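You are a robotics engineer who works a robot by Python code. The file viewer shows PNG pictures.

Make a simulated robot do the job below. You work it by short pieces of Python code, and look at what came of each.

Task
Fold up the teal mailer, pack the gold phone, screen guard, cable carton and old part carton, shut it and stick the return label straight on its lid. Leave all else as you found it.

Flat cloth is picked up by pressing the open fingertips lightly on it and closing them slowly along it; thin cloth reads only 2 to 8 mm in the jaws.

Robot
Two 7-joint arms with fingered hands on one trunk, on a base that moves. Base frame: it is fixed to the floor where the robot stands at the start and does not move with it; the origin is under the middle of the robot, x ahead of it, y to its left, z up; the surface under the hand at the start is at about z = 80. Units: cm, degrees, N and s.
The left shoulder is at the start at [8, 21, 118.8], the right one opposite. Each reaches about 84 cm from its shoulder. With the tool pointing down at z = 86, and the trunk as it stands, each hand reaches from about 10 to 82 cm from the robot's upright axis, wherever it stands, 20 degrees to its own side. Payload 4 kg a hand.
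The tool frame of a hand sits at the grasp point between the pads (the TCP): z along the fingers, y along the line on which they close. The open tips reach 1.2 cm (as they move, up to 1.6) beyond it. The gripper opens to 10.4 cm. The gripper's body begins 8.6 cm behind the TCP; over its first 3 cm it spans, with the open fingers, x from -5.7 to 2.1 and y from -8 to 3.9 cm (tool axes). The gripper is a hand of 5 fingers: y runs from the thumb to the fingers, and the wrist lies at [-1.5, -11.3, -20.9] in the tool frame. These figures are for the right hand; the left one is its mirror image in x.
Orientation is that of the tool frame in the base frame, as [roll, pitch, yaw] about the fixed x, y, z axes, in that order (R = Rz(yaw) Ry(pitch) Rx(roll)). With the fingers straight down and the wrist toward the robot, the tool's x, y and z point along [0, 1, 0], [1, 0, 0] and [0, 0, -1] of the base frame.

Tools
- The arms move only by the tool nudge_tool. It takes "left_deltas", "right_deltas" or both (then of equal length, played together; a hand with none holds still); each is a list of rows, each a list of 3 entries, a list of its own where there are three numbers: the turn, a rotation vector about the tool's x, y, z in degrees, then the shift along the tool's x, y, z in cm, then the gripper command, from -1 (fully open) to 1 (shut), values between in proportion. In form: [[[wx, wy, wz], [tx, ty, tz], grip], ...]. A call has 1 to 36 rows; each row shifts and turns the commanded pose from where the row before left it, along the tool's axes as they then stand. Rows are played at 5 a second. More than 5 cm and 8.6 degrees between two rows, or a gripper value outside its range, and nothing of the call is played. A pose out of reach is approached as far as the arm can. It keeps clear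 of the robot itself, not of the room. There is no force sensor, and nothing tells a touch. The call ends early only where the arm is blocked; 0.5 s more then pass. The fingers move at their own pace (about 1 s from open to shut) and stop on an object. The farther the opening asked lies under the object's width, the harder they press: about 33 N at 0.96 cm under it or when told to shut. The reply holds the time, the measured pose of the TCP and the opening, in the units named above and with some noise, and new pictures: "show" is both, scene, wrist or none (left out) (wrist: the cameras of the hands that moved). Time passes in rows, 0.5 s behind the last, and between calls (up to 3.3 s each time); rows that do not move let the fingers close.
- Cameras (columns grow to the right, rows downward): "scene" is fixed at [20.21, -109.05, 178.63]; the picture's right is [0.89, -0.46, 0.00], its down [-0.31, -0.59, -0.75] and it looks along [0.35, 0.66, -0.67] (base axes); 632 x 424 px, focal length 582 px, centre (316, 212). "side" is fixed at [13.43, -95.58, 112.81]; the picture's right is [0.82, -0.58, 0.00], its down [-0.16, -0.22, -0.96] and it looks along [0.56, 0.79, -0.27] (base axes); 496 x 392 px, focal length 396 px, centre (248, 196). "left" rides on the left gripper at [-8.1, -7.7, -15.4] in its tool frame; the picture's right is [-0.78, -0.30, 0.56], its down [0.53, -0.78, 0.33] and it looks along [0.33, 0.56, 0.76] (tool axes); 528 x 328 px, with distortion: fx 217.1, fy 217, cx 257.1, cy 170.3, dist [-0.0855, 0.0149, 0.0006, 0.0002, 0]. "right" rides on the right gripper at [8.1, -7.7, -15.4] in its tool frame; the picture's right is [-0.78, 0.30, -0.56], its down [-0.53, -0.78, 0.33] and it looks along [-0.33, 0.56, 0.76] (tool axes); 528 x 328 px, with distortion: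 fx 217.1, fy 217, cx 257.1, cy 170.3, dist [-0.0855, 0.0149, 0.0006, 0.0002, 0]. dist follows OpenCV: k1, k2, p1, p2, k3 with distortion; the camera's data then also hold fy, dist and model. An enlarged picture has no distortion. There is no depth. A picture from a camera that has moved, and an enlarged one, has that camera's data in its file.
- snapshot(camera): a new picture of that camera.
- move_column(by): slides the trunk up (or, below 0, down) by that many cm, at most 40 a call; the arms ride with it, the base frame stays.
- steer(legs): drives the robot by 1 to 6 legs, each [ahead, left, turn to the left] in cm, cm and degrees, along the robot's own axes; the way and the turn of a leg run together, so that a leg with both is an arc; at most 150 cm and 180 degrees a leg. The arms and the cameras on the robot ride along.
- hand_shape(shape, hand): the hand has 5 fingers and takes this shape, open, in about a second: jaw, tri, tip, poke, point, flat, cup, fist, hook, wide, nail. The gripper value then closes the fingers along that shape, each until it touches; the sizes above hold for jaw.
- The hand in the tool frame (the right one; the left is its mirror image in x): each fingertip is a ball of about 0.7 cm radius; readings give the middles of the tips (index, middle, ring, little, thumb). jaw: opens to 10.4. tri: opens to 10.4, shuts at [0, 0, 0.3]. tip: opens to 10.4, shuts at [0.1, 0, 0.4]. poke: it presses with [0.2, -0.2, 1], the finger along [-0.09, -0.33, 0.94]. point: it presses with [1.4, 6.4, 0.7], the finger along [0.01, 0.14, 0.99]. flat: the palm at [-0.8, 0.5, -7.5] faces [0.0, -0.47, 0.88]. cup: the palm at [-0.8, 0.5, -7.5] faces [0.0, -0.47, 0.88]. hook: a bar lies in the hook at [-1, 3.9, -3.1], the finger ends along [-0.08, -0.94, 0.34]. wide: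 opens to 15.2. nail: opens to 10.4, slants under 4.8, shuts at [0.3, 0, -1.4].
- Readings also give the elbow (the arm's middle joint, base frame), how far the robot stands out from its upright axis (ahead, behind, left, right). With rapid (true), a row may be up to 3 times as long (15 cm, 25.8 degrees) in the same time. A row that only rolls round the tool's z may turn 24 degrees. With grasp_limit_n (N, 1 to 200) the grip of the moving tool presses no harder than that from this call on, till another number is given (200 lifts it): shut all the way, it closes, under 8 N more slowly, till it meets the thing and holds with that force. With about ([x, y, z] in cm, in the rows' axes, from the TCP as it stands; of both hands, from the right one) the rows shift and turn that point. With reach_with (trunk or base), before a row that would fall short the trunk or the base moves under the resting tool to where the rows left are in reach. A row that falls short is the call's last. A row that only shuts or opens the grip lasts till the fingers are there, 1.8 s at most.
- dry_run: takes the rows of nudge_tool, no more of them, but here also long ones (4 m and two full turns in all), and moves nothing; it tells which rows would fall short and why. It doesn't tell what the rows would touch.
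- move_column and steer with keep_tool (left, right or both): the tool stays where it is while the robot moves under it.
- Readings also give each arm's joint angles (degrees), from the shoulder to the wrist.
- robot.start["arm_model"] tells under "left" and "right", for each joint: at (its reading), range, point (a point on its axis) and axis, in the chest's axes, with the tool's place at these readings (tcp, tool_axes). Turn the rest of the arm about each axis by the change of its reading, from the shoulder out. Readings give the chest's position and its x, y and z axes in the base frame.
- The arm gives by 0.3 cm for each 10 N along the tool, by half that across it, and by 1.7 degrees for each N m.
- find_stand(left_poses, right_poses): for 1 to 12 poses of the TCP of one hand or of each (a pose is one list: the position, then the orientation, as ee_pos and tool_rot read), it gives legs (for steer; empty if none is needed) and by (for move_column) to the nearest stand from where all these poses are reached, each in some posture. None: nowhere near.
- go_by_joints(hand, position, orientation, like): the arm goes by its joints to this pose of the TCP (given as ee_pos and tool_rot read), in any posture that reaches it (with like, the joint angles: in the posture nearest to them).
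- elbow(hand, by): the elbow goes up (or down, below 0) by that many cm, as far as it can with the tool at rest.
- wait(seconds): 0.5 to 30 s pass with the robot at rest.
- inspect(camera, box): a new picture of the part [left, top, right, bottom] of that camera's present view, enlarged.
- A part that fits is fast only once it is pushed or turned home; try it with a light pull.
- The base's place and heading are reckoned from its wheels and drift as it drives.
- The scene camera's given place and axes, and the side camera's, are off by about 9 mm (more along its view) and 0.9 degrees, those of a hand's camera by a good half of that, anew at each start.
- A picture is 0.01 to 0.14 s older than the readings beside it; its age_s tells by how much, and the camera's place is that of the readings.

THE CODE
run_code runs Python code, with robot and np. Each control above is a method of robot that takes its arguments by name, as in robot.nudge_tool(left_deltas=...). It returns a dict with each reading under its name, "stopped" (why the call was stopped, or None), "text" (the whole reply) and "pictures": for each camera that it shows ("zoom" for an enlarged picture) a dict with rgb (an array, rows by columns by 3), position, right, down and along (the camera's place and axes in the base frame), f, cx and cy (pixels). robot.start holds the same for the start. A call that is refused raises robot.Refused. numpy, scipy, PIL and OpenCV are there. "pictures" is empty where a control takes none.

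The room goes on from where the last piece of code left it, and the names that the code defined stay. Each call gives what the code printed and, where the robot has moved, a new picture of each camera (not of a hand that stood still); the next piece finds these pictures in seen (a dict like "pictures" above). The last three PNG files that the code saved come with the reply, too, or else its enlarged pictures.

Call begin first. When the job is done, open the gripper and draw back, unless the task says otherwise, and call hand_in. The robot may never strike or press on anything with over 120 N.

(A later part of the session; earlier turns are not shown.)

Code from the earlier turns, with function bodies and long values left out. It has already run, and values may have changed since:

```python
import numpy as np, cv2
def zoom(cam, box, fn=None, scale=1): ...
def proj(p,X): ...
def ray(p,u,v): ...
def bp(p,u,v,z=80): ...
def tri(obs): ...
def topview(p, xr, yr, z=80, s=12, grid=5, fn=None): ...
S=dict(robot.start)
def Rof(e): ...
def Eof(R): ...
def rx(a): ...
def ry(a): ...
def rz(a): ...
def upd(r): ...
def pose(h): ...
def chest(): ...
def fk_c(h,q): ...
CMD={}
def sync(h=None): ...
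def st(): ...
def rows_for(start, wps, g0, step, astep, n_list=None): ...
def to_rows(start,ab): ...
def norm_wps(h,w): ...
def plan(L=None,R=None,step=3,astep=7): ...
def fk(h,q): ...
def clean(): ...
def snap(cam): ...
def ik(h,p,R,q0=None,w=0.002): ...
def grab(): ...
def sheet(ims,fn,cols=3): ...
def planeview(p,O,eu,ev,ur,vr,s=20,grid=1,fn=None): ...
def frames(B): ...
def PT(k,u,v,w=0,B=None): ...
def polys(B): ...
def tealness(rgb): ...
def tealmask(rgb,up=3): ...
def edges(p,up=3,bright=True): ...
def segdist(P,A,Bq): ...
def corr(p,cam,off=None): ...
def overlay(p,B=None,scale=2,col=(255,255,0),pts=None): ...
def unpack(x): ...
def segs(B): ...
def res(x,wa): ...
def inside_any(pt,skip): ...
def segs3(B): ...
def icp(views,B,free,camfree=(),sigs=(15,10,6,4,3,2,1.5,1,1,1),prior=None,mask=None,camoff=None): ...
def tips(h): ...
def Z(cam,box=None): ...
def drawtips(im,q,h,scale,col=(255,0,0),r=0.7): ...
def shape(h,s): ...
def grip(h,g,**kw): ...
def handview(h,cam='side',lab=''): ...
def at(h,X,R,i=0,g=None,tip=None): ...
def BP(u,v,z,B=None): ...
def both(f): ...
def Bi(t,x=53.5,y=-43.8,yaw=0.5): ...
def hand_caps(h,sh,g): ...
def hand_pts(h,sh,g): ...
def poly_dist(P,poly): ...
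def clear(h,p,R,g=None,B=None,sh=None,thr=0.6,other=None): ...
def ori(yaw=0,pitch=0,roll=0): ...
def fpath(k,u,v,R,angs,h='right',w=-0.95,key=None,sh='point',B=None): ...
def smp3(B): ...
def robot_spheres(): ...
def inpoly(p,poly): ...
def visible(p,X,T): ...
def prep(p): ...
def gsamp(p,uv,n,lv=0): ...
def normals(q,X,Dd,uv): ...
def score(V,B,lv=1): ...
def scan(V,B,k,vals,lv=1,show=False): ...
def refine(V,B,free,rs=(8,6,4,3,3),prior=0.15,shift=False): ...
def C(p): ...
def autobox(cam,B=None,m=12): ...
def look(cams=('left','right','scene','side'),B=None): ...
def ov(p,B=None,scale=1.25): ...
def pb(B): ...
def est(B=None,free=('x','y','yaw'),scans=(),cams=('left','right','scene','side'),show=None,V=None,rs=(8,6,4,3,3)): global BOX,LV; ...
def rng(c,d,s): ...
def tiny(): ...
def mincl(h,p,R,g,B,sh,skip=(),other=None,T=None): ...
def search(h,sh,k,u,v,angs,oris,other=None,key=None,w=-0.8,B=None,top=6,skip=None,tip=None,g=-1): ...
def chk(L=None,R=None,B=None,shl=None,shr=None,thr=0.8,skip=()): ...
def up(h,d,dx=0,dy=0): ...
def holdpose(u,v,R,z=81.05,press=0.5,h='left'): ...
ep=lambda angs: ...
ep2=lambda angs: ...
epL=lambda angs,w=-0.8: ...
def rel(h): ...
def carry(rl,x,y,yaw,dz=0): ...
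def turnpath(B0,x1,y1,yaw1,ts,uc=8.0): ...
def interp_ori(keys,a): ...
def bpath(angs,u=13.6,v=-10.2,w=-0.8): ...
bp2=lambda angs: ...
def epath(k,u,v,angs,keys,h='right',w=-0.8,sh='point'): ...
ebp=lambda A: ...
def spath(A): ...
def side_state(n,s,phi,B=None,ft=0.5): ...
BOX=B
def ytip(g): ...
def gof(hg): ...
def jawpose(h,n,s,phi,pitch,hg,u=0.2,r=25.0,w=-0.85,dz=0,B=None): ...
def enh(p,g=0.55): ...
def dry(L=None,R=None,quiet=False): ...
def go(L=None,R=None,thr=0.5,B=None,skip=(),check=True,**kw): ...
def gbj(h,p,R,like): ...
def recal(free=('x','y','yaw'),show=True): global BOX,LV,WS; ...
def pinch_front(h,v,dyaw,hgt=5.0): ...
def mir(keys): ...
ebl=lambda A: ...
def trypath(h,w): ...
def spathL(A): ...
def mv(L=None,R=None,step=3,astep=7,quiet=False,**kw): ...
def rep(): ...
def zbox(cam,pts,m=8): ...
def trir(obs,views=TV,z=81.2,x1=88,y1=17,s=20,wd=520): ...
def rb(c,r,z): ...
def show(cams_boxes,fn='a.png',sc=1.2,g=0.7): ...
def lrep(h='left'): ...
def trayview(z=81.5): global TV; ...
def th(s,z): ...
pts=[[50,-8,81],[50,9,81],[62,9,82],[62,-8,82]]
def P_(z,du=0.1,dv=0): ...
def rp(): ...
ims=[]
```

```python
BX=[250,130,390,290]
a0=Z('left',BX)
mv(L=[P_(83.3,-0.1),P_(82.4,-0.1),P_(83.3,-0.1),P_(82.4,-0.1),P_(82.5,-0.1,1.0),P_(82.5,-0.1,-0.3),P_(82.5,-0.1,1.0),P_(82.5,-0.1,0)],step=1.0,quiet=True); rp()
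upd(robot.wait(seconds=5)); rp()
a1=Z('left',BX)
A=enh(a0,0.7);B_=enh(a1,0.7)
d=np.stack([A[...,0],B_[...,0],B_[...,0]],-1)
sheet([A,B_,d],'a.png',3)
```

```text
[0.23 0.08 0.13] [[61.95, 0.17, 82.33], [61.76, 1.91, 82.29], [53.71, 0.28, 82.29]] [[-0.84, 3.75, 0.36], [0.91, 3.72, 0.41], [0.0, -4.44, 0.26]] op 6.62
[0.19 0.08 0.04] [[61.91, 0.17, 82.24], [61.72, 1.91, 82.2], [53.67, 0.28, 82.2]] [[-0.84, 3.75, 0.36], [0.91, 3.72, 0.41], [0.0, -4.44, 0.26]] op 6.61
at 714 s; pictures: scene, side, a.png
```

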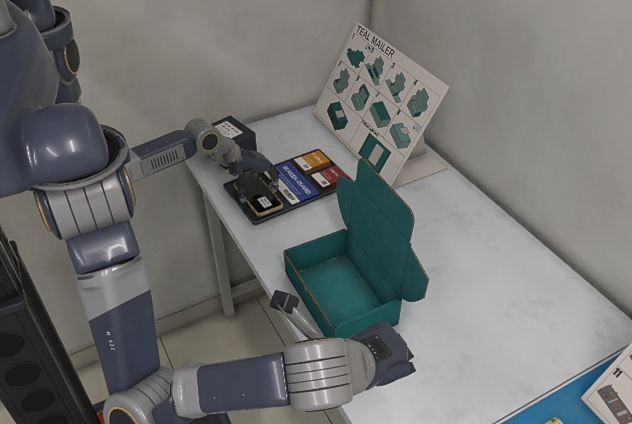

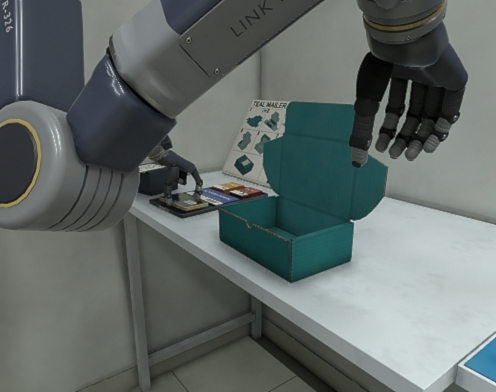

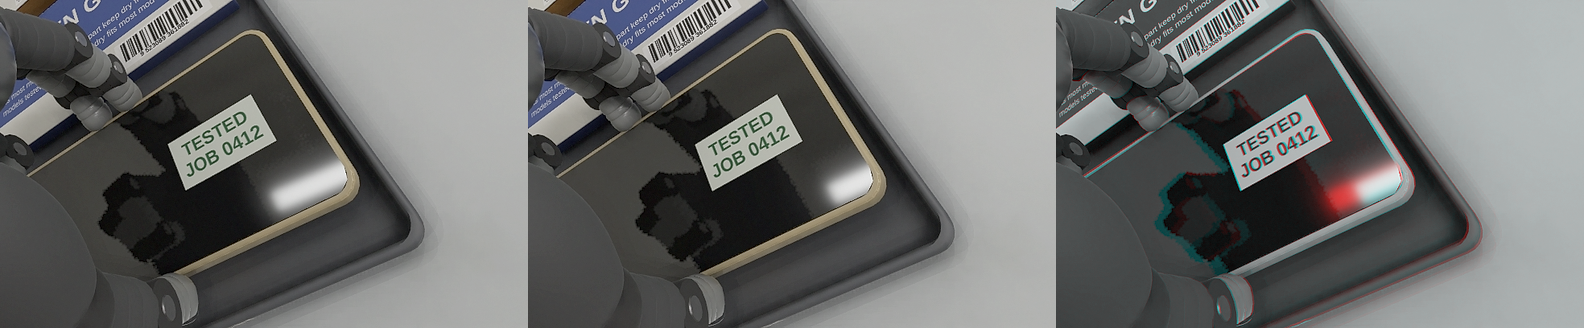

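```python
Rb=ori(BOX['yaw'],0.9,0)
c=BP(0.2,0,0); print(c)
w1=[P_(83.4,-0.1),(np.array([58.5,-13,83.2]),Rb,1)]
w2=[(np.array([59.5,-13.5,90.5]),Rb,1),(np.array([c[0]-0.5,c[1],90.5]),Rb,1)]
w3=[(np.array([c[0]-0.3,c[1],86]),Rb,1),(np.array([c[0]-0.2,c[1],82.3]),Rb,1)]
chk(L=w1+w2+w3); print(dry(L=w1+w2+w3,quiet=True))
mv(L=w1,step=1.2,quiet=True); rp()
if S['left_opening']>6.55:
    mv(L=w2[:1],step=1.0,quiet=True); rp()
    if S['left_opening']>6.55:
        mv(L=w2[1:]+w3[:1],step=1.3,quiet=True); rp()
bpts=[BP(-9,-13,0),BP(9,13,0),BP(-9,13,14),BP(9,-13,14)]
sheet([enh(zbox('scene',bpts),0.7),enh(Z('left'),0.7)],'a.png',2)
```

```text
[ 61.75 -37.06   0.  ]
left clear
True
[0.24 0.05 0.09] [[62.5, -13.76, 82.98], [62.55, -11.94, 82.91], [54.39, -13.0, 82.89]] [[-0.84, 3.75, 0.36], [0.98, 3.81, 0.42], [-0.01, -4.35, 0.35]] op 6.71
[ 0.38 -0.02  0.02] [[63.64, -14.33, 90.21], [63.69, -12.51, 90.14], [55.46, -13.61, 90.12]] [[-0.84, 3.75, 0.36], [0.98, 3.81, 0.42], [-0.05, -4.43, 0.35]] op 6.72
[ 0.52  0.04 -0.13] [[65.73, -37.83, 85.56], [65.75, -36.15, 85.52], [57.55, -37.11, 85.47]] [[-0.84, 3.75, 0.36], [0.84, 3.78, 0.39], [-0.05, -4.43, 0.35]] op 6.46
at 725 s; pictures: scene, left, side, a.png
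```

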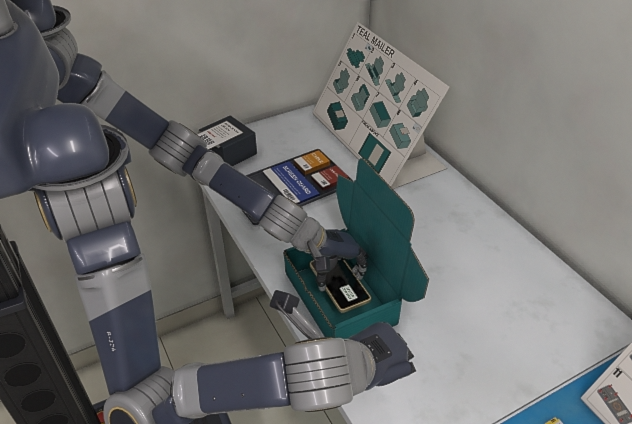

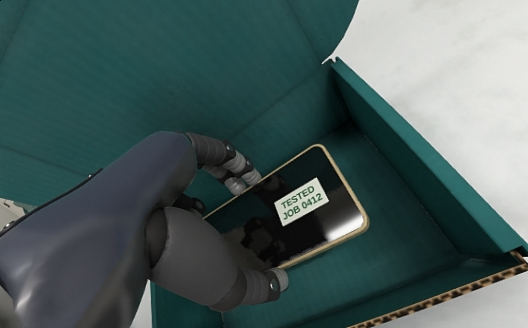

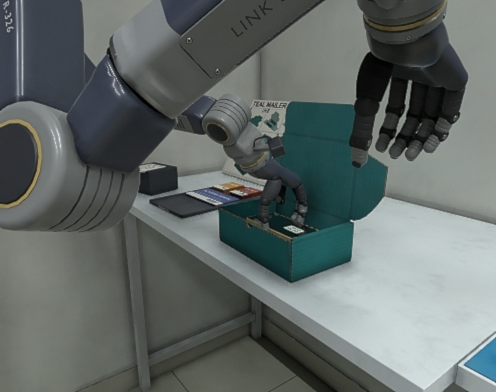

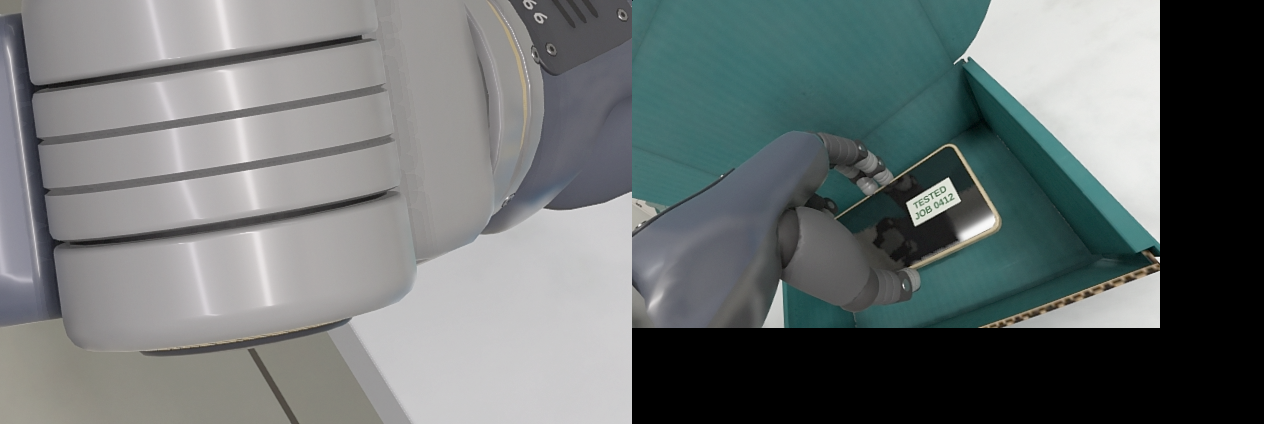

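```python
def Q_(z,g,du=-0.3,dv=0): return (np.array([c[0]+du,c[1]+dv,z]),Rb,g)
mv(L=[Q_(82.2,1)],step=0.7,quiet=True); rp()
mv(L=[Q_(81.4,1)],step=0.25,quiet=True); rp()
grip('left',gof(4.75)); rp()
mv(L=[Q_(83,gof(4.75))],step=0.5,quiet=True); rp()
mv(L=[Q_(93,gof(4.75),-1.5)],step=2,quiet=True); rp()
bpts=[BP(-9,-13,80),BP(9,13,80),BP(-9,13,90),BP(9,-13,90)]
sheet([enh(zbox('scene',bpts),0.7),enh(Z('left'),0.7)],'a.png',2)
```

```text
[ 0.45  0.18 -0.03] [[65.66, -37.69, 81.86], [65.64, -35.93, 81.76], [57.48, -36.97, 81.77]] [[-0.84, 3.75, 0.36], [0.92, 3.74, 0.45], [-0.05, -4.43, 0.35]] op 6.58
[0.35 0.08 0.12] [[65.56, -37.79, 81.21], [65.54, -36.03, 81.11], [57.38, -37.07, 81.12]] [[-0.84, 3.75, 0.36], [0.92, 3.74, 0.45], [-0.05, -4.43, 0.35]] op 6.58
[0.48 0.23 0.  ] [[66.59, -37.7, 81.09], [66.71, -35.96, 81.13], [57.03, -36.81, 81.01]] [[-0.91, 4.65, 0.37], [0.83, 4.78, 0.33], [0.06, -4.9, 0.33]] op 7.94
[0.46 0.07 0.11] [[66.57, -37.86, 82.8], [66.55, -36.13, 82.64], [57.01, -36.97, 82.72]] [[-0.91, 4.65, 0.37], [0.82, 4.64, 0.53], [0.06, -4.9, 0.33]] op 7.89
[0.68 0.11 0.16] [[65.59, -37.82, 92.85], [65.57, -36.09, 92.68], [56.03, -36.93, 92.77]] [[-0.91, 4.65, 0.37], [0.82, 4.64, 0.53], [0.06, -4.9, 0.33]] op 7.89
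at 733 s; pictures: scene, left, side, a.png
```

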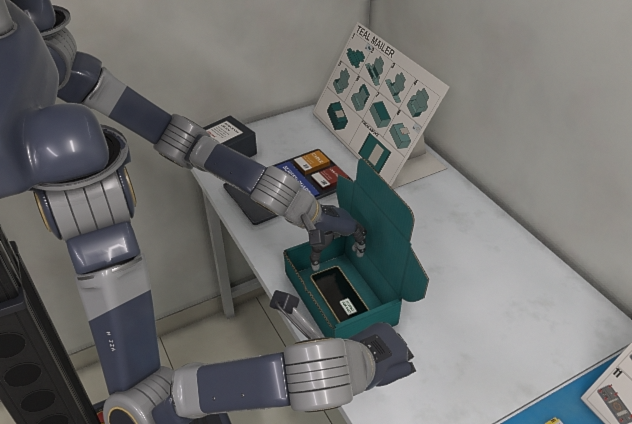

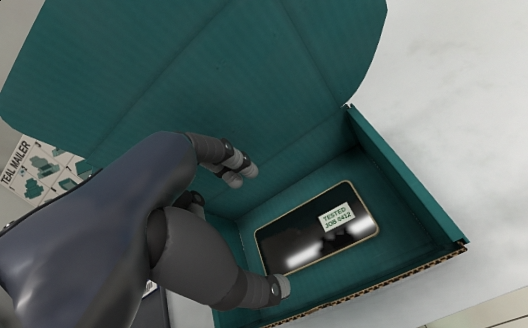

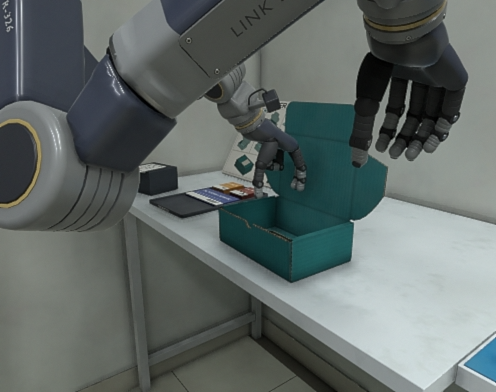

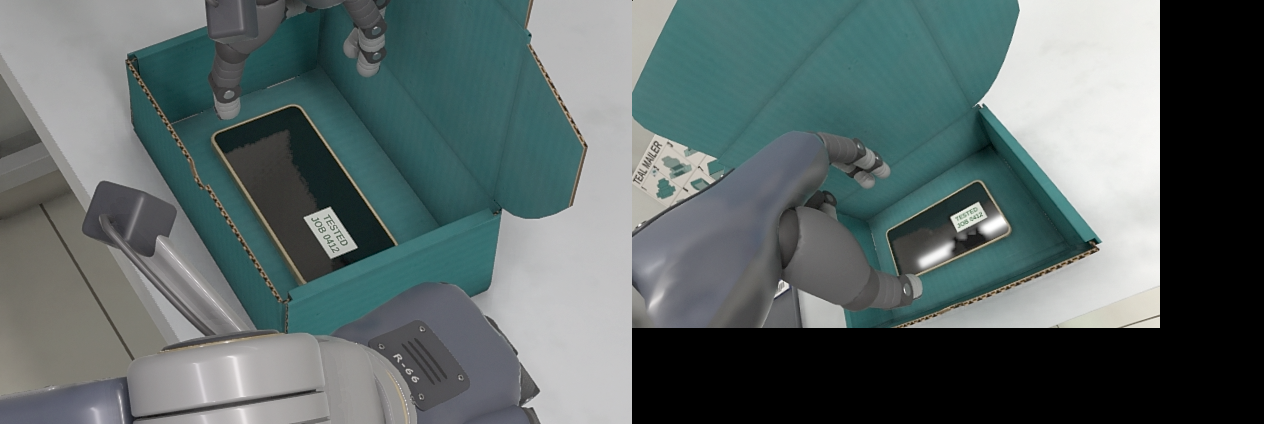

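```python
g=gof(5.15)
go(L=[(np.array([58,-30,97.]),Rb,g),(np.array([62,16,96.]),ori(0,0,-5),g)],step=4)
p=zbox('left',[[60,-8,80],[60,12,80],[84,13,82],[84,-6,82]])
sheet([planeview(p,[0,0,z],[1,0,0],[0,1,0],(60,85),(-8,14),s=36) for z in (81.45,80.5)],'a.png',2)
```

```text
left clear
left tri [62.39 16.11 95.84] [179.9   5.   90.2] op 8.74 err [ 0.39  0.11 -0.16] [ 0.  -0.1  0.2] q [ 70  36 -52  87  42 -73 -13] elb [ 23  12 106]
right jaw [ 48.22 -68.1  105.98] [174.9 -15.  101.4] op 4.04 err [ 0.22 -0.1  -0.02] [0.  0.1 0.1] q [  89   36  -35   97   68 -103  -31] elb [ 18 -62 106]
at 737 s; pictures: scene, left, side, a.png
```

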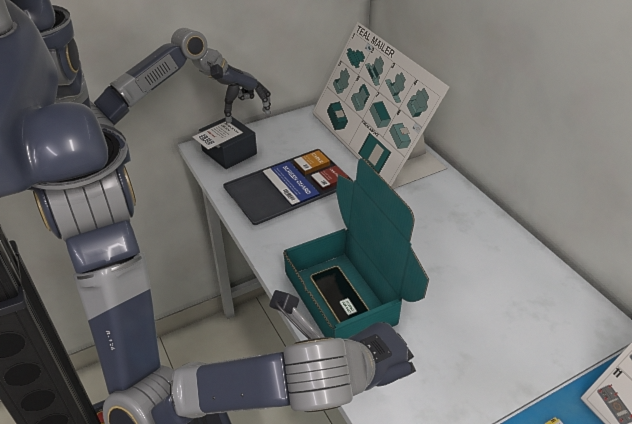

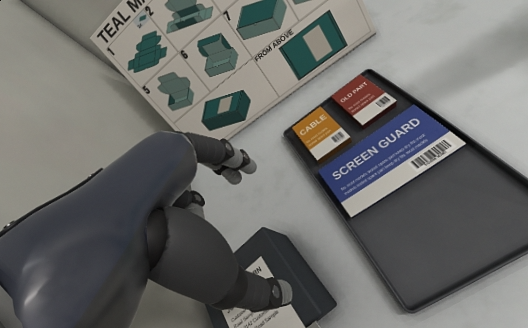

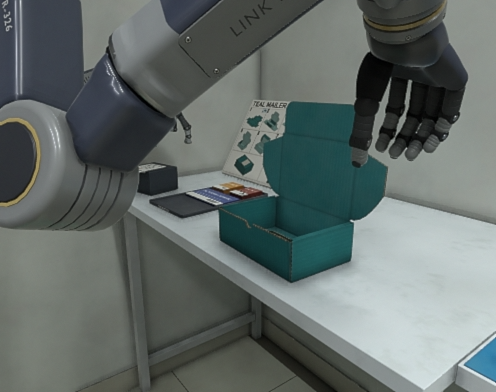

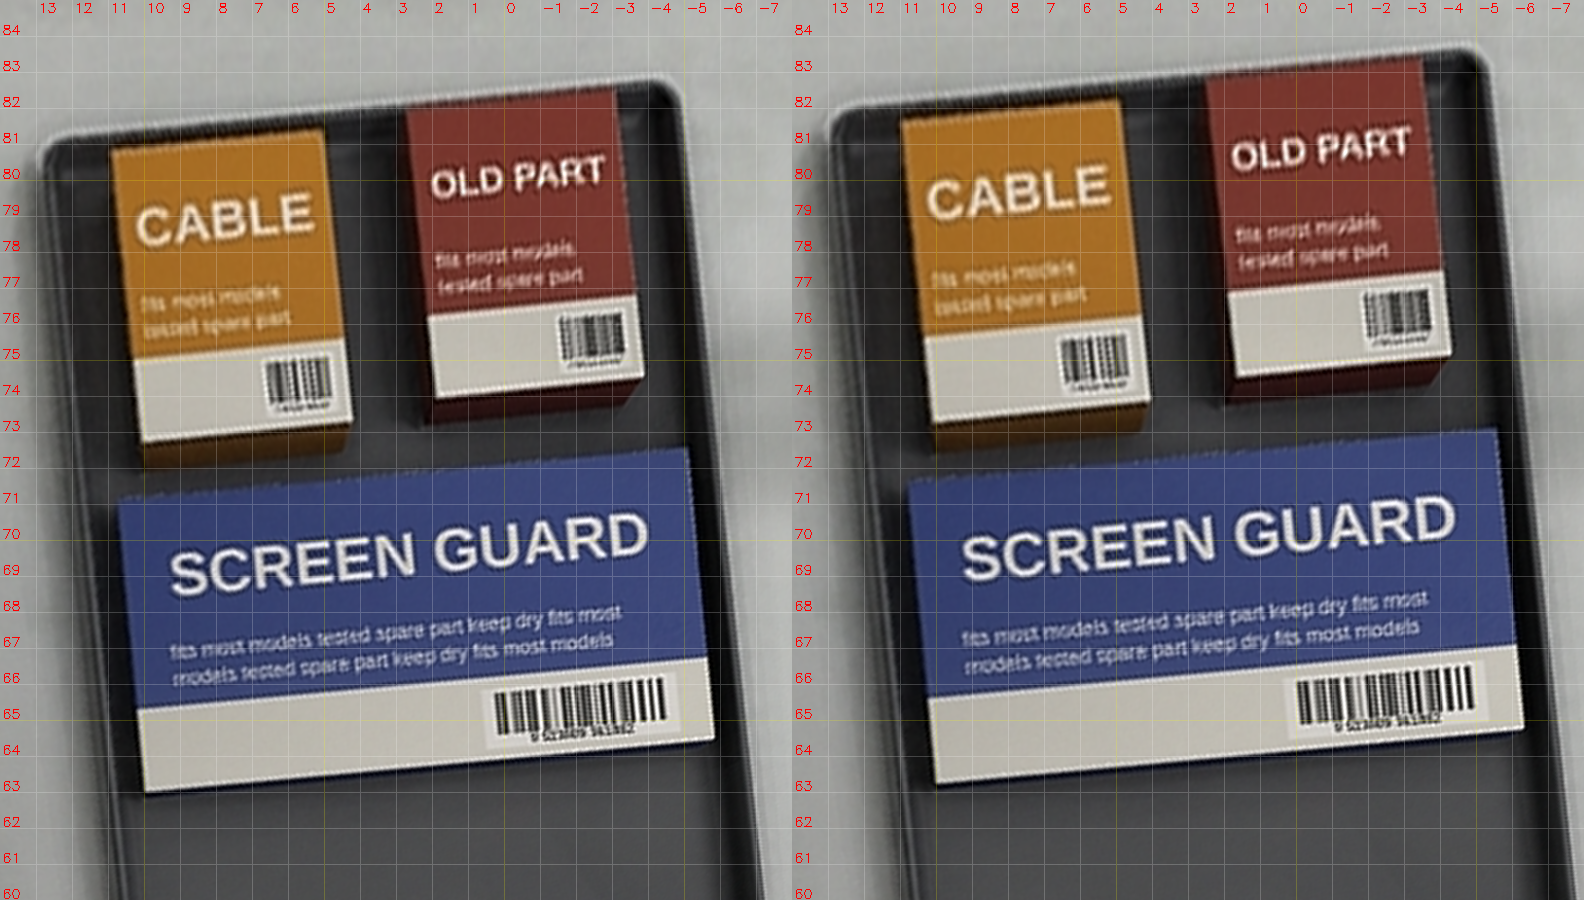

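```python
yawP=5.2; Rg=ori(yawP,0.9,0); PH=np.array([67.8,2.45,0])
eu=np.array([np.cos(np.radians(yawP)),np.sin(np.radians(yawP)),0]); ev=np.array([-eu[1],eu[0],0])
OFF=np.zeros(3)
def P_(z,du=0.,dv=0,gg=None): 
    X=PH+du*eu+dv*ev; X[2]=z; return (X-OFF,Rg,g if gg is None else gg)
go(L=[(np.array([65,5,93.]),Rg,g),P_(86,-0.2,-0.25),P_(83.6,-0.2,-0.25)],step=2.5,quiet=True); rp()
OFF=pose('left')[0]-CMD['left'][0]; OFF[2]=0
mv(L=[P_(83.0,-0.15,-0.25)],step=0.3,quiet=True); rp()
for z in (82.3,81.8):
    mv(L=[P_(z,-0.15,-0.25)],step=0.3,quiet=True); rp()
pts=[[60,-6,81],[60,11,81],[78,11,82],[78,-6,82]]
sheet([enh(zbox('side',pts),0.7),enh(zbox('scene',pts),0.7)],'a.png',2)
```

```text
left clear
[0.27 0.06 0.14] [[73.23, 1.79, 83.47], [73.04, 3.6, 83.49], [62.72, 1.79, 83.41]] [[-0.94, 5.27, 0.35], [0.88, 5.25, 0.32], [0.03, -5.19, 0.26]] op 8.74
[0.34 0.04 0.11] [[73.09, 1.72, 82.84], [72.9, 3.53, 82.86], [62.58, 1.72, 82.78]] [[-0.94, 5.27, 0.35], [0.88, 5.25, 0.32], [0.03, -5.19, 0.26]] op 8.74
[0.2  0.07 0.03] [[72.95, 1.75, 82.06], [72.76, 3.56, 82.08], [62.44, 1.75, 82.0]] [[-0.94, 5.27, 0.35], [0.88, 5.25, 0.32], [0.03, -5.19, 0.26]] op 8.74
[0.2  0.11 0.04] [[72.95, 1.79, 81.57], [72.76, 3.6, 81.59], [62.44, 1.79, 81.51]] [[-0.94, 5.27, 0.35], [0.88, 5.25, 0.32], [0.03, -5.19, 0.26]] op 8.74
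at 743 s; pictures: scene, left, side, a.png
```

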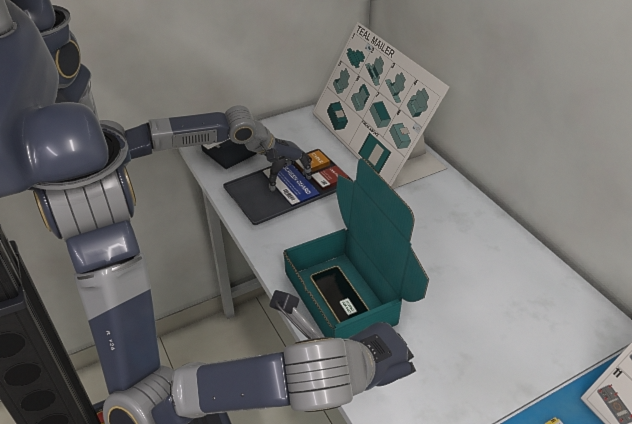

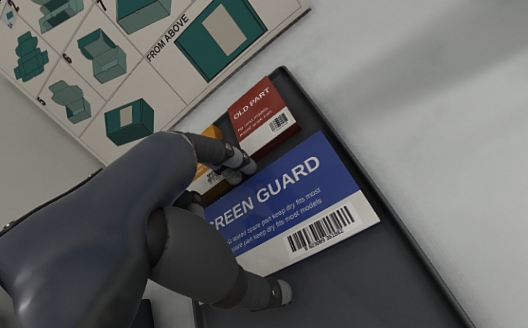

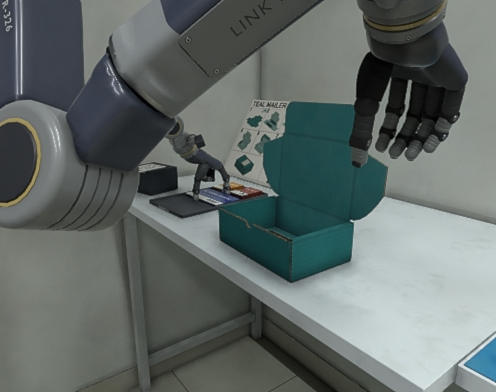

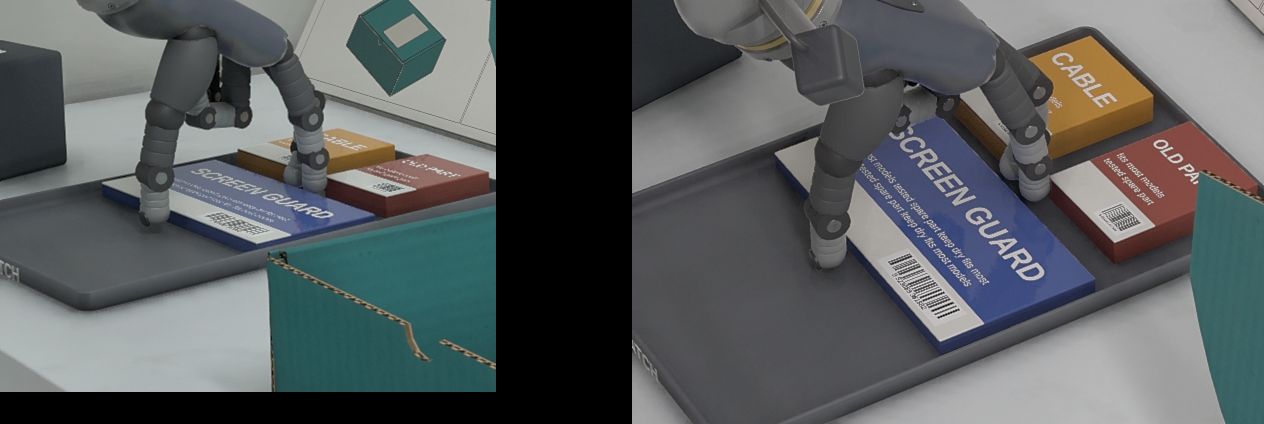

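```python
mv(L=[P_(81.7,-0.3,-0.2),P_(81.65,-2.8,0)],step=0.5,quiet=True); rp()
mv(L=[P_(81.5,-2.4,0),P_(81.3,-2.4,0)],step=0.15,quiet=True); rp()
grip('left',1,grasp_limit_n=7); rp(); g=1
sheet([enh(zbox('side',pts),0.7),enh(zbox('scene',pts),0.7)],'a.png',2)
```

```text
[0.4  0.01 0.  ] [[70.49, 1.7, 81.38], [70.3, 3.51, 81.4], [59.98, 1.7, 81.32]] [[-0.94, 5.27, 0.35], [0.88, 5.25, 0.32], [0.03, -5.19, 0.26]] op 8.74
[0.38 0.02 0.27] [[70.86, 1.75, 81.3], [70.67, 3.56, 81.32], [60.34, 1.69, 81.2]] [[-0.94, 5.27, 0.35], [0.88, 5.25, 0.32], [-0.03, -5.21, 0.3]] op 8.74
[ 0.25 -0.02  0.21] [[69.87, 1.71, 81.1], [69.93, 3.5, 81.16], [60.51, 1.78, 81.17]] [[-0.86, 4.41, 0.48], [0.92, 4.64, 0.42], [0.07, -4.9, 0.26]] op 7.95
at 747 s; pictures: scene, left, side, a.png
```

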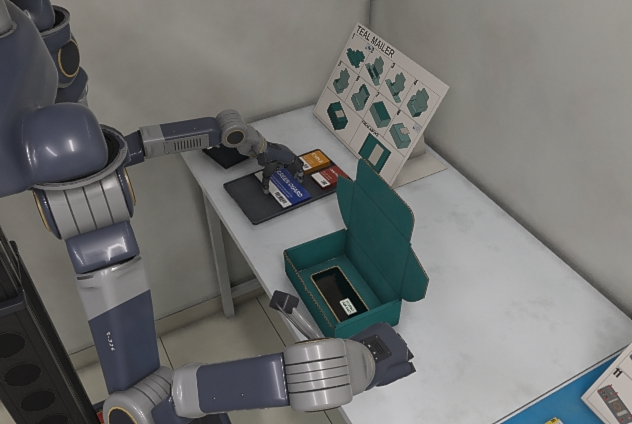

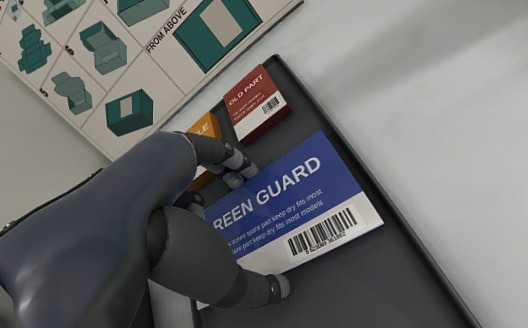

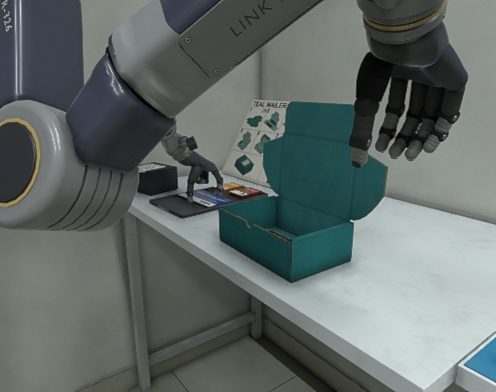

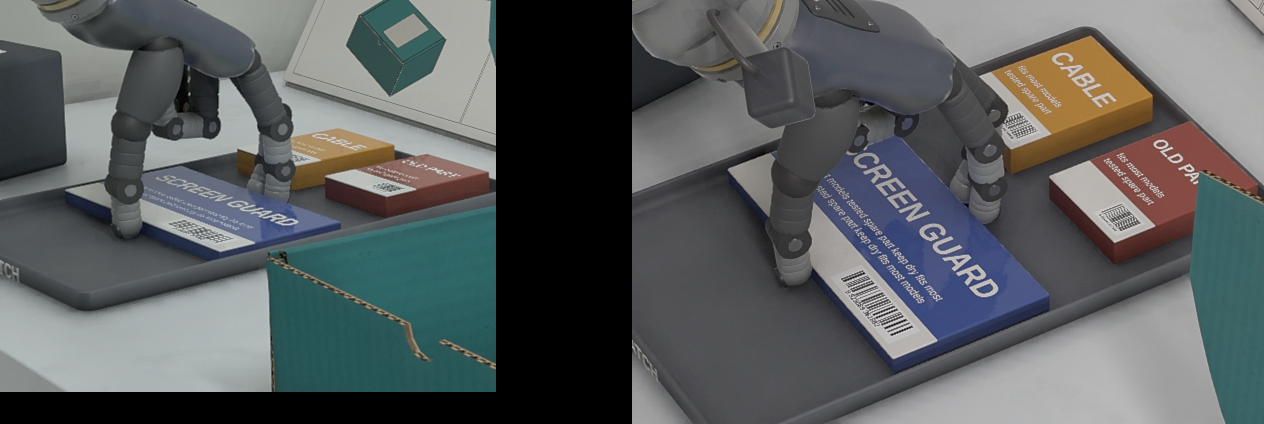

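```python
mv(L=[P_(81.55,-2.4,0)],step=0.15,quiet=True,grasp_limit_n=8); rp()
mv(L=[P_(82.6,-2.4,0)],step=0.3,quiet=True); rp()
a0=Z('left',BX)
mv(L=[P_(83.4,-2.4),P_(82.5,-2.4),P_(83.4,-2.4),P_(82.6,-2.4)],step=1.0,quiet=True); rp()
upd(robot.wait(seconds=2)); rp()
a1=Z('left',BX)
A=enh(a0,0.7);B_=enh(a1,0.7)
sheet([np.stack([A[...,0],B_[...,0],B_[...,0]],-1),enh(zbox('side',pts),0.7),enh(zbox('scene',pts),0.7)],'a.png',3)
```

```text
[ 0.2  -0.01  0.  ] [[69.84, 1.82, 81.21], [69.76, 3.42, 81.27], [60.72, 1.75, 81.08]] [[-0.76, 4.44, 0.4], [0.84, 4.51, 0.33], [0.01, -4.64, 0.41]] op 8.0
[ 0.42 -0.03  0.13] [[70.21, 1.68, 82.43], [69.98, 3.4, 82.46], [60.95, 1.73, 82.26]] [[-0.9, 4.58, 0.37], [0.84, 4.51, 0.33], [0.01, -4.64, 0.41]] op 7.94
[0.36 0.06 0.1 ] [[70.15, 1.77, 82.4], [69.92, 3.49, 82.43], [60.89, 1.82, 82.23]] [[-0.9, 4.58, 0.37], [0.84, 4.51, 0.33], [0.01, -4.64, 0.41]] op 7.94
[0.35 0.04 0.07] [[70.14, 1.75, 82.37], [69.91, 3.47, 82.4], [60.88, 1.8, 82.2]] [[-0.9, 4.58, 0.37], [0.84, 4.51, 0.33], [0.01, -4.64, 0.41]] op 7.94
at 752 s; pictures: scene, left, side, a.png
```

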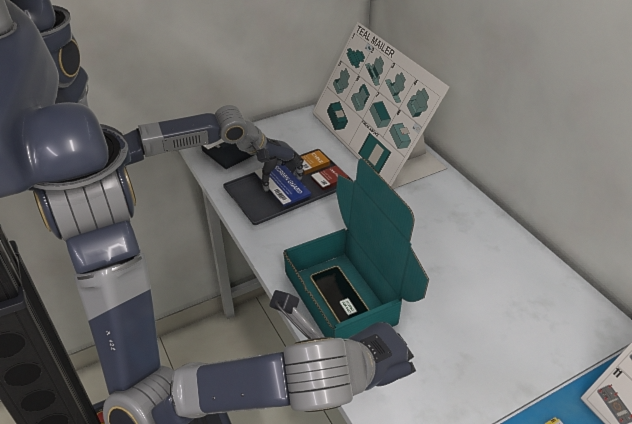

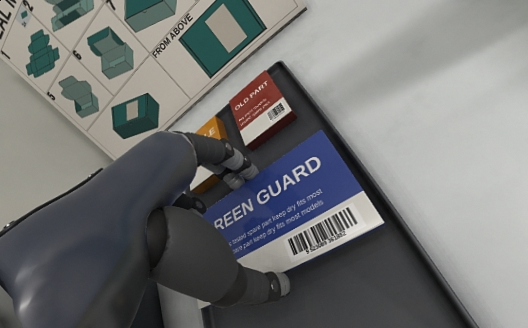

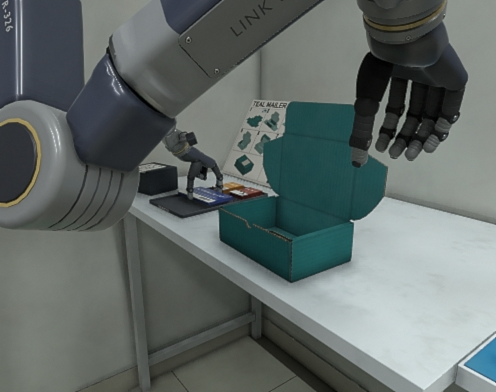

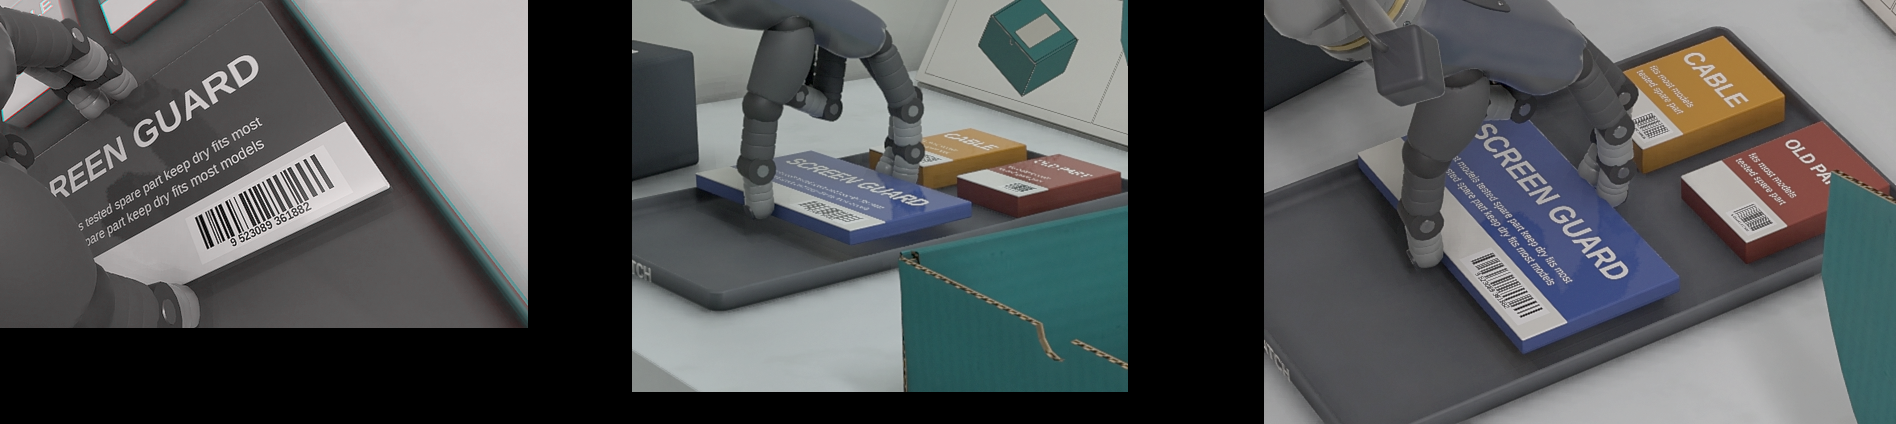

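```python
w1=[P_(83.4,-2.4),(np.array([60.5,-12.5,83.4]),Rb,1)]
w2=[(np.array([60,-13,90.7]),Rb,1),Q_(90.7,1,-1.2),Q_(86,1,-0.8)]
chk(L=w1+w2+[Q_(82.3,gof(5.05),-0.7)]); assert dry(L=w1+w2,quiet=True)
mv(L=w1+w2[:1],step=1.3,quiet=True); rp()
assert S['left_opening']>7.7
mv(L=w2[1:],step=1.6,quiet=True); rp()
mv(L=[Q_(83.0,1,-0.7)],step=0.7,quiet=True); rp()
sheet([enh(zbox('scene',bpts),0.7),enh(Z('left'),0.7)],'a.png',2)
```

```text
left clear
[0.31 0.04 0.03] [[64.9, -13.81, 90.44], [64.82, -12.07, 90.47], [55.64, -12.88, 90.31]] [[-0.9, 4.58, 0.37], [0.84, 4.51, 0.33], [0.13, -4.67, 0.35]] op 8.03
[0.33 0.17 0.02] [[65.87, -37.74, 85.73], [65.79, -36.0, 85.76], [56.61, -36.95, 85.59]] [[-0.9, 4.58, 0.37], [0.84, 4.51, 0.33], [-0.01, -4.68, 0.36]] op 8.03
[0.42 0.18 0.03] [[66.06, -37.73, 82.74], [65.98, -35.99, 82.77], [56.8, -36.94, 82.6]] [[-0.9, 4.58, 0.37], [0.84, 4.51, 0.33], [-0.01, -4.68, 0.36]] op 8.03
at 762 s; pictures: scene, left, side, a.png
```

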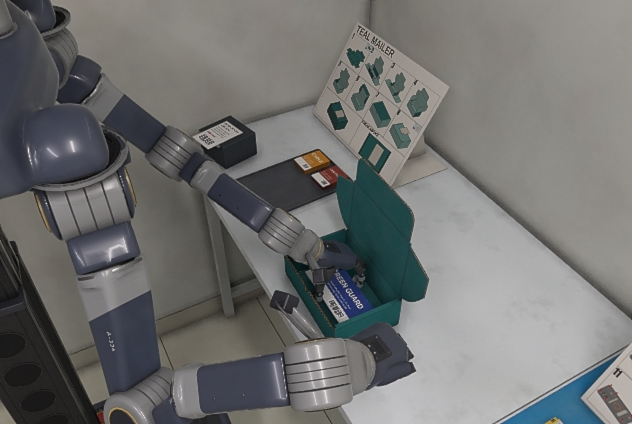

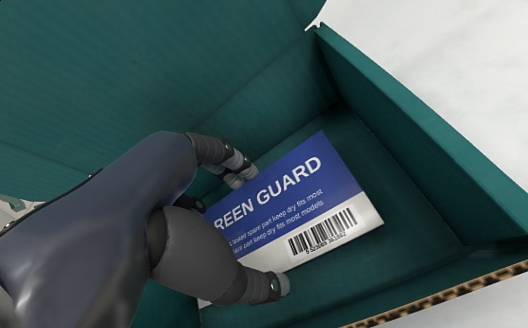

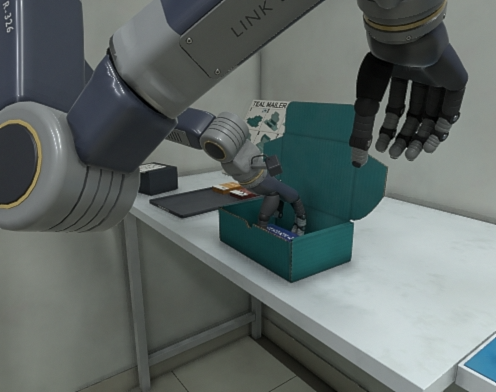

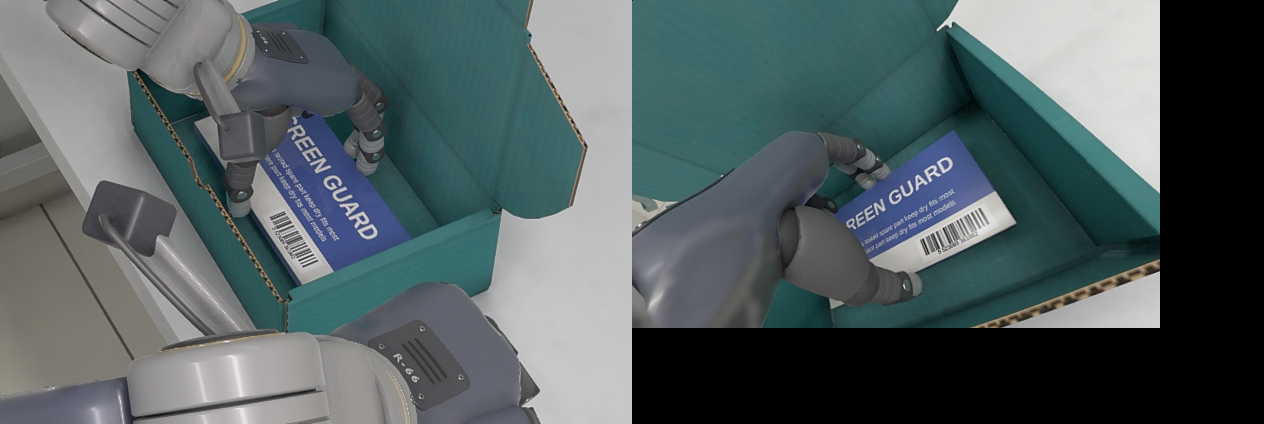

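```python
mv(L=[Q_(82.25,1,-0.5)],step=0.25,quiet=True); rp()
g=gof(5.1); grip('left',g); rp()
mv(L=[Q_(84,g,-0.6)],step=0.5,quiet=True); rp()
mv(L=[Q_(94,g,-1.5)],step=2,quiet=True); rp()
im1=enh(Z('left'),0.7)
go(L=[(np.array([58,-30,97.]),Rb,g),(np.array([65,14,96.]),ori(0,0,-5),g)],step=4)
p=zbox('left',[[68,-8,80],[68,12,80],[84,13,82],[84,-6,82]])
sheet([planeview(p,[0,0,z],[1,0,0],[0,1,0],(68,85),(-8,14),s=36) for z in (82.1,81.83)],'a.png',2)
sheet([enh(zbox('scene',bpts),0.7),im1],'b.png',2)
```

```text
[ 0.53 -0.05  0.01] [[66.37, -37.96, 81.97], [66.29, -36.22, 82.0], [57.11, -37.17, 81.83]] [[-0.9, 4.58, 0.37], [0.84, 4.51, 0.33], [-0.01, -4.68, 0.36]] op 8.04
[ 0.55  0.19 -0.01] [[66.8, -37.75, 81.93], [66.84, -36.02, 81.91], [56.73, -36.88, 81.85]] [[-0.93, 4.99, 0.39], [0.8, 5.04, 0.41], [0.04, -5.08, 0.31]] op 8.79
[0.54 0.06 0.07] [[66.69, -37.88, 83.76], [66.73, -36.15, 83.74], [56.45, -37.08, 83.68]] [[-0.93, 4.99, 0.39], [0.8, 5.04, 0.41], [-0.02, -5.25, 0.31]] op 8.85
[0.55 0.28 0.12] [[65.8, -37.66, 93.81], [65.84, -35.93, 93.79], [55.56, -36.86, 93.73]] [[-0.93, 4.99, 0.39], [0.8, 5.04, 0.41], [-0.02, -5.25, 0.31]] op 8.87
left clear
left tri [65.4  14.23 96.06] [-180.    5.   90.] op 8.87 err [0.4  0.23 0.06] [-0.  0.  0.] q [ 62  37 -47  84  39 -72 -10] elb [ 25  12 106]
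right jaw [ 48.21 -68.12 105.97] [174.9 -15.  101.4] op 4.04 err [ 0.21 -0.12 -0.03] [0.  0.1 0.1] q [  89   36  -35   97   68 -103  -31] elb [ 18 -62 106]
at 772 s; pictures: scene, left, side, a.png, b.png
```

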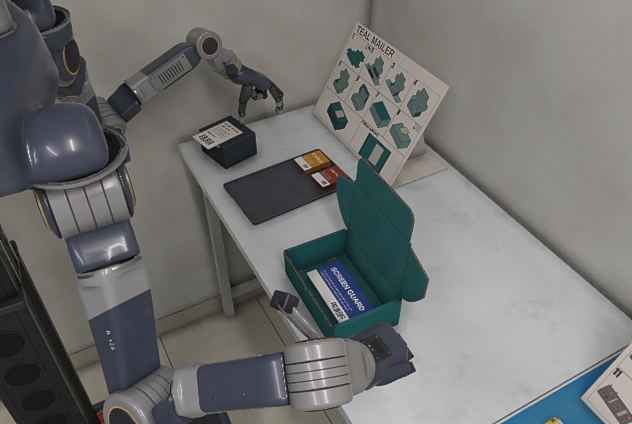

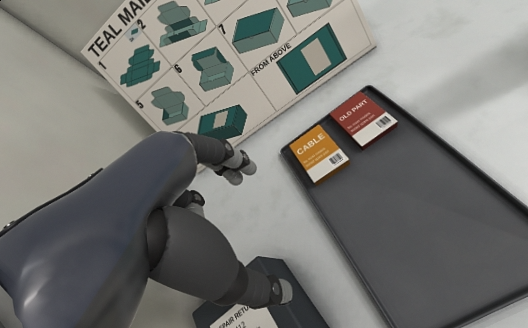

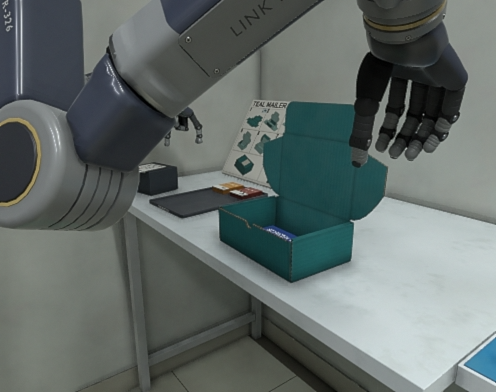

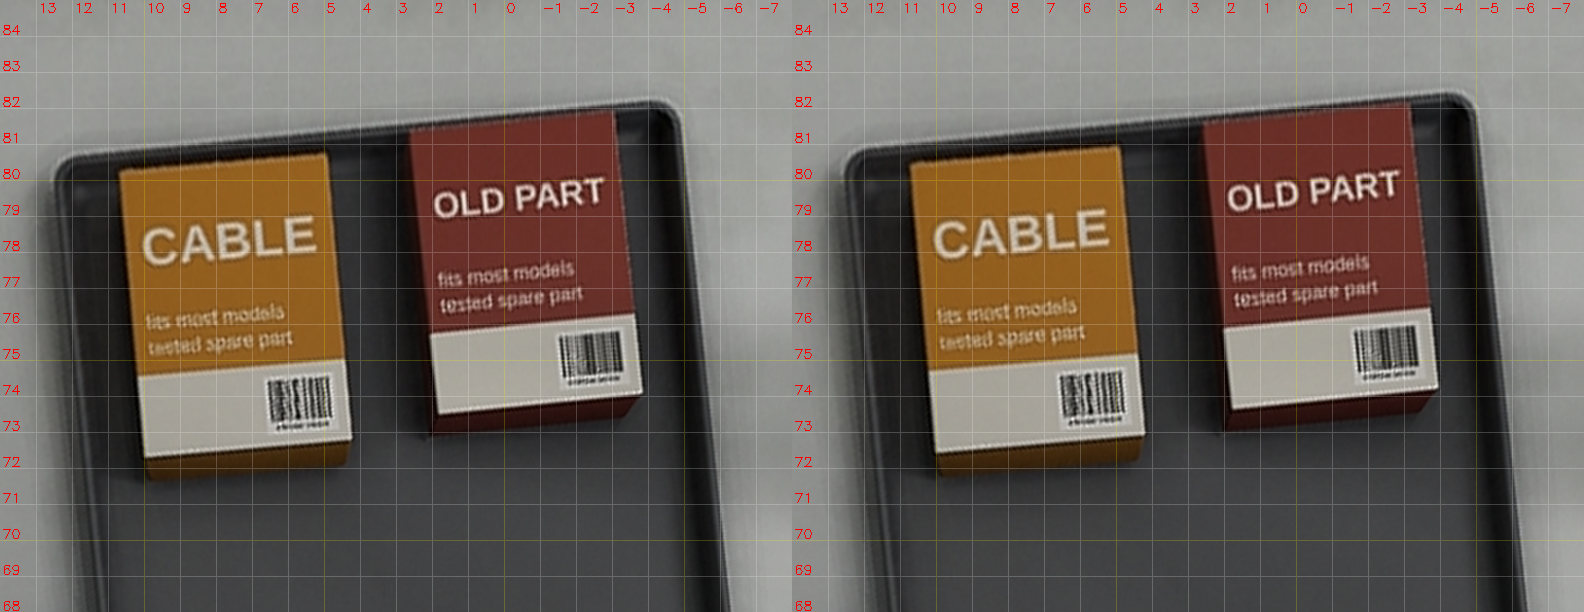

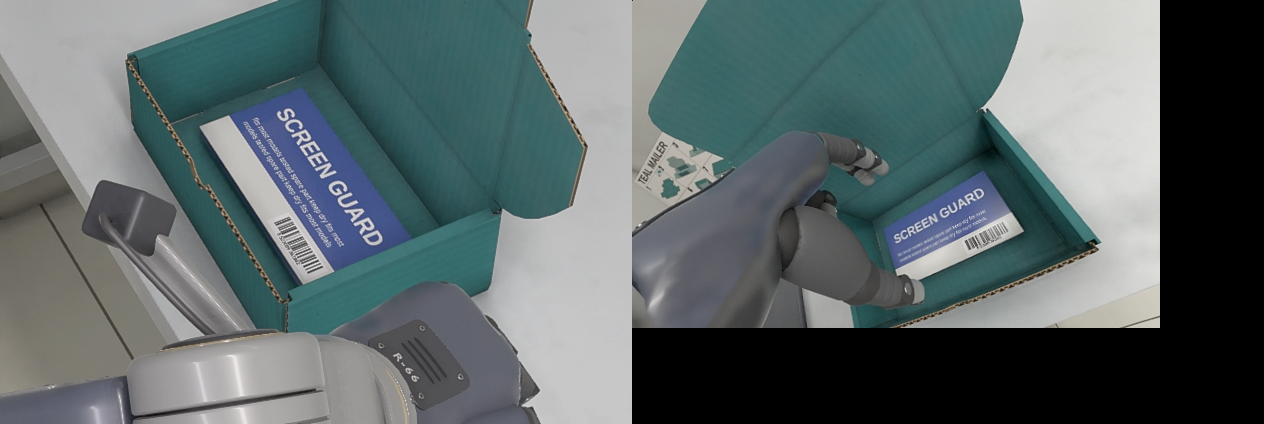

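```python
def setP(x,y,yaw):
    global yawP,Rg,PH,eu,ev
    yawP=yaw; Rg=ori(yawP,0.9,0); PH=np.array([x,y,0.])
    eu=np.array([np.cos(np.radians(yawP)),np.sin(np.radians(yawP)),0]); ev=np.array([-eu[1],eu[0],0])
setP(76.55,7.5,4.9); OFF=np.array([0.3,0.05,0]); g=gof(5.2)
go(L=[(np.array([72,8,92.]),Rg,g),P_(86),P_(84)],step=2.5,quiet=True); rp()
for z in (83,82.45):
    mv(L=[P_(z)],step=0.3,quiet=True); rp()
mv(L=[P_(82.45,-1.8),P_(82.1,-3),P_(81.8,-4.5)],step=0.5,quiet=True); rp()
pts=[[66,-6,81],[66,12,81],[84,12,83],[84,-6,83]]
sheet([enh(zbox('side',pts),0.7),enh(zbox('scene',pts),0.7)],'a.png',2)
```

```text
left clear
[ 0.4   0.11 -0.01] [[81.92, 7.13, 83.67], [81.68, 8.85, 83.67], [71.37, 7.04, 83.64]] [[-0.89, 5.21, 0.38], [0.85, 5.12, 0.38], [-0.06, -5.31, 0.29]] op 9.03
[0.33 0.08 0.15] [[81.85, 7.1, 82.83], [81.61, 8.82, 82.83], [71.3, 7.01, 82.8]] [[-0.89, 5.21, 0.38], [0.85, 5.12, 0.38], [-0.06, -5.31, 0.29]] op 9.03
[0.33 0.11 0.1 ] [[81.85, 7.13, 82.23], [81.61, 8.85, 82.23], [71.3, 7.04, 82.2]] [[-0.89, 5.21, 0.38], [0.85, 5.12, 0.38], [-0.06, -5.31, 0.29]] op 9.03
[0.47 0.24 0.05] [[77.51, 6.88, 81.53], [77.27, 8.6, 81.53], [66.96, 6.79, 81.5]] [[-0.89, 5.21, 0.38], [0.85, 5.12, 0.38], [-0.06, -5.31, 0.29]] op 9.04
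at 779 s; pictures: scene, left, side, a.png
```

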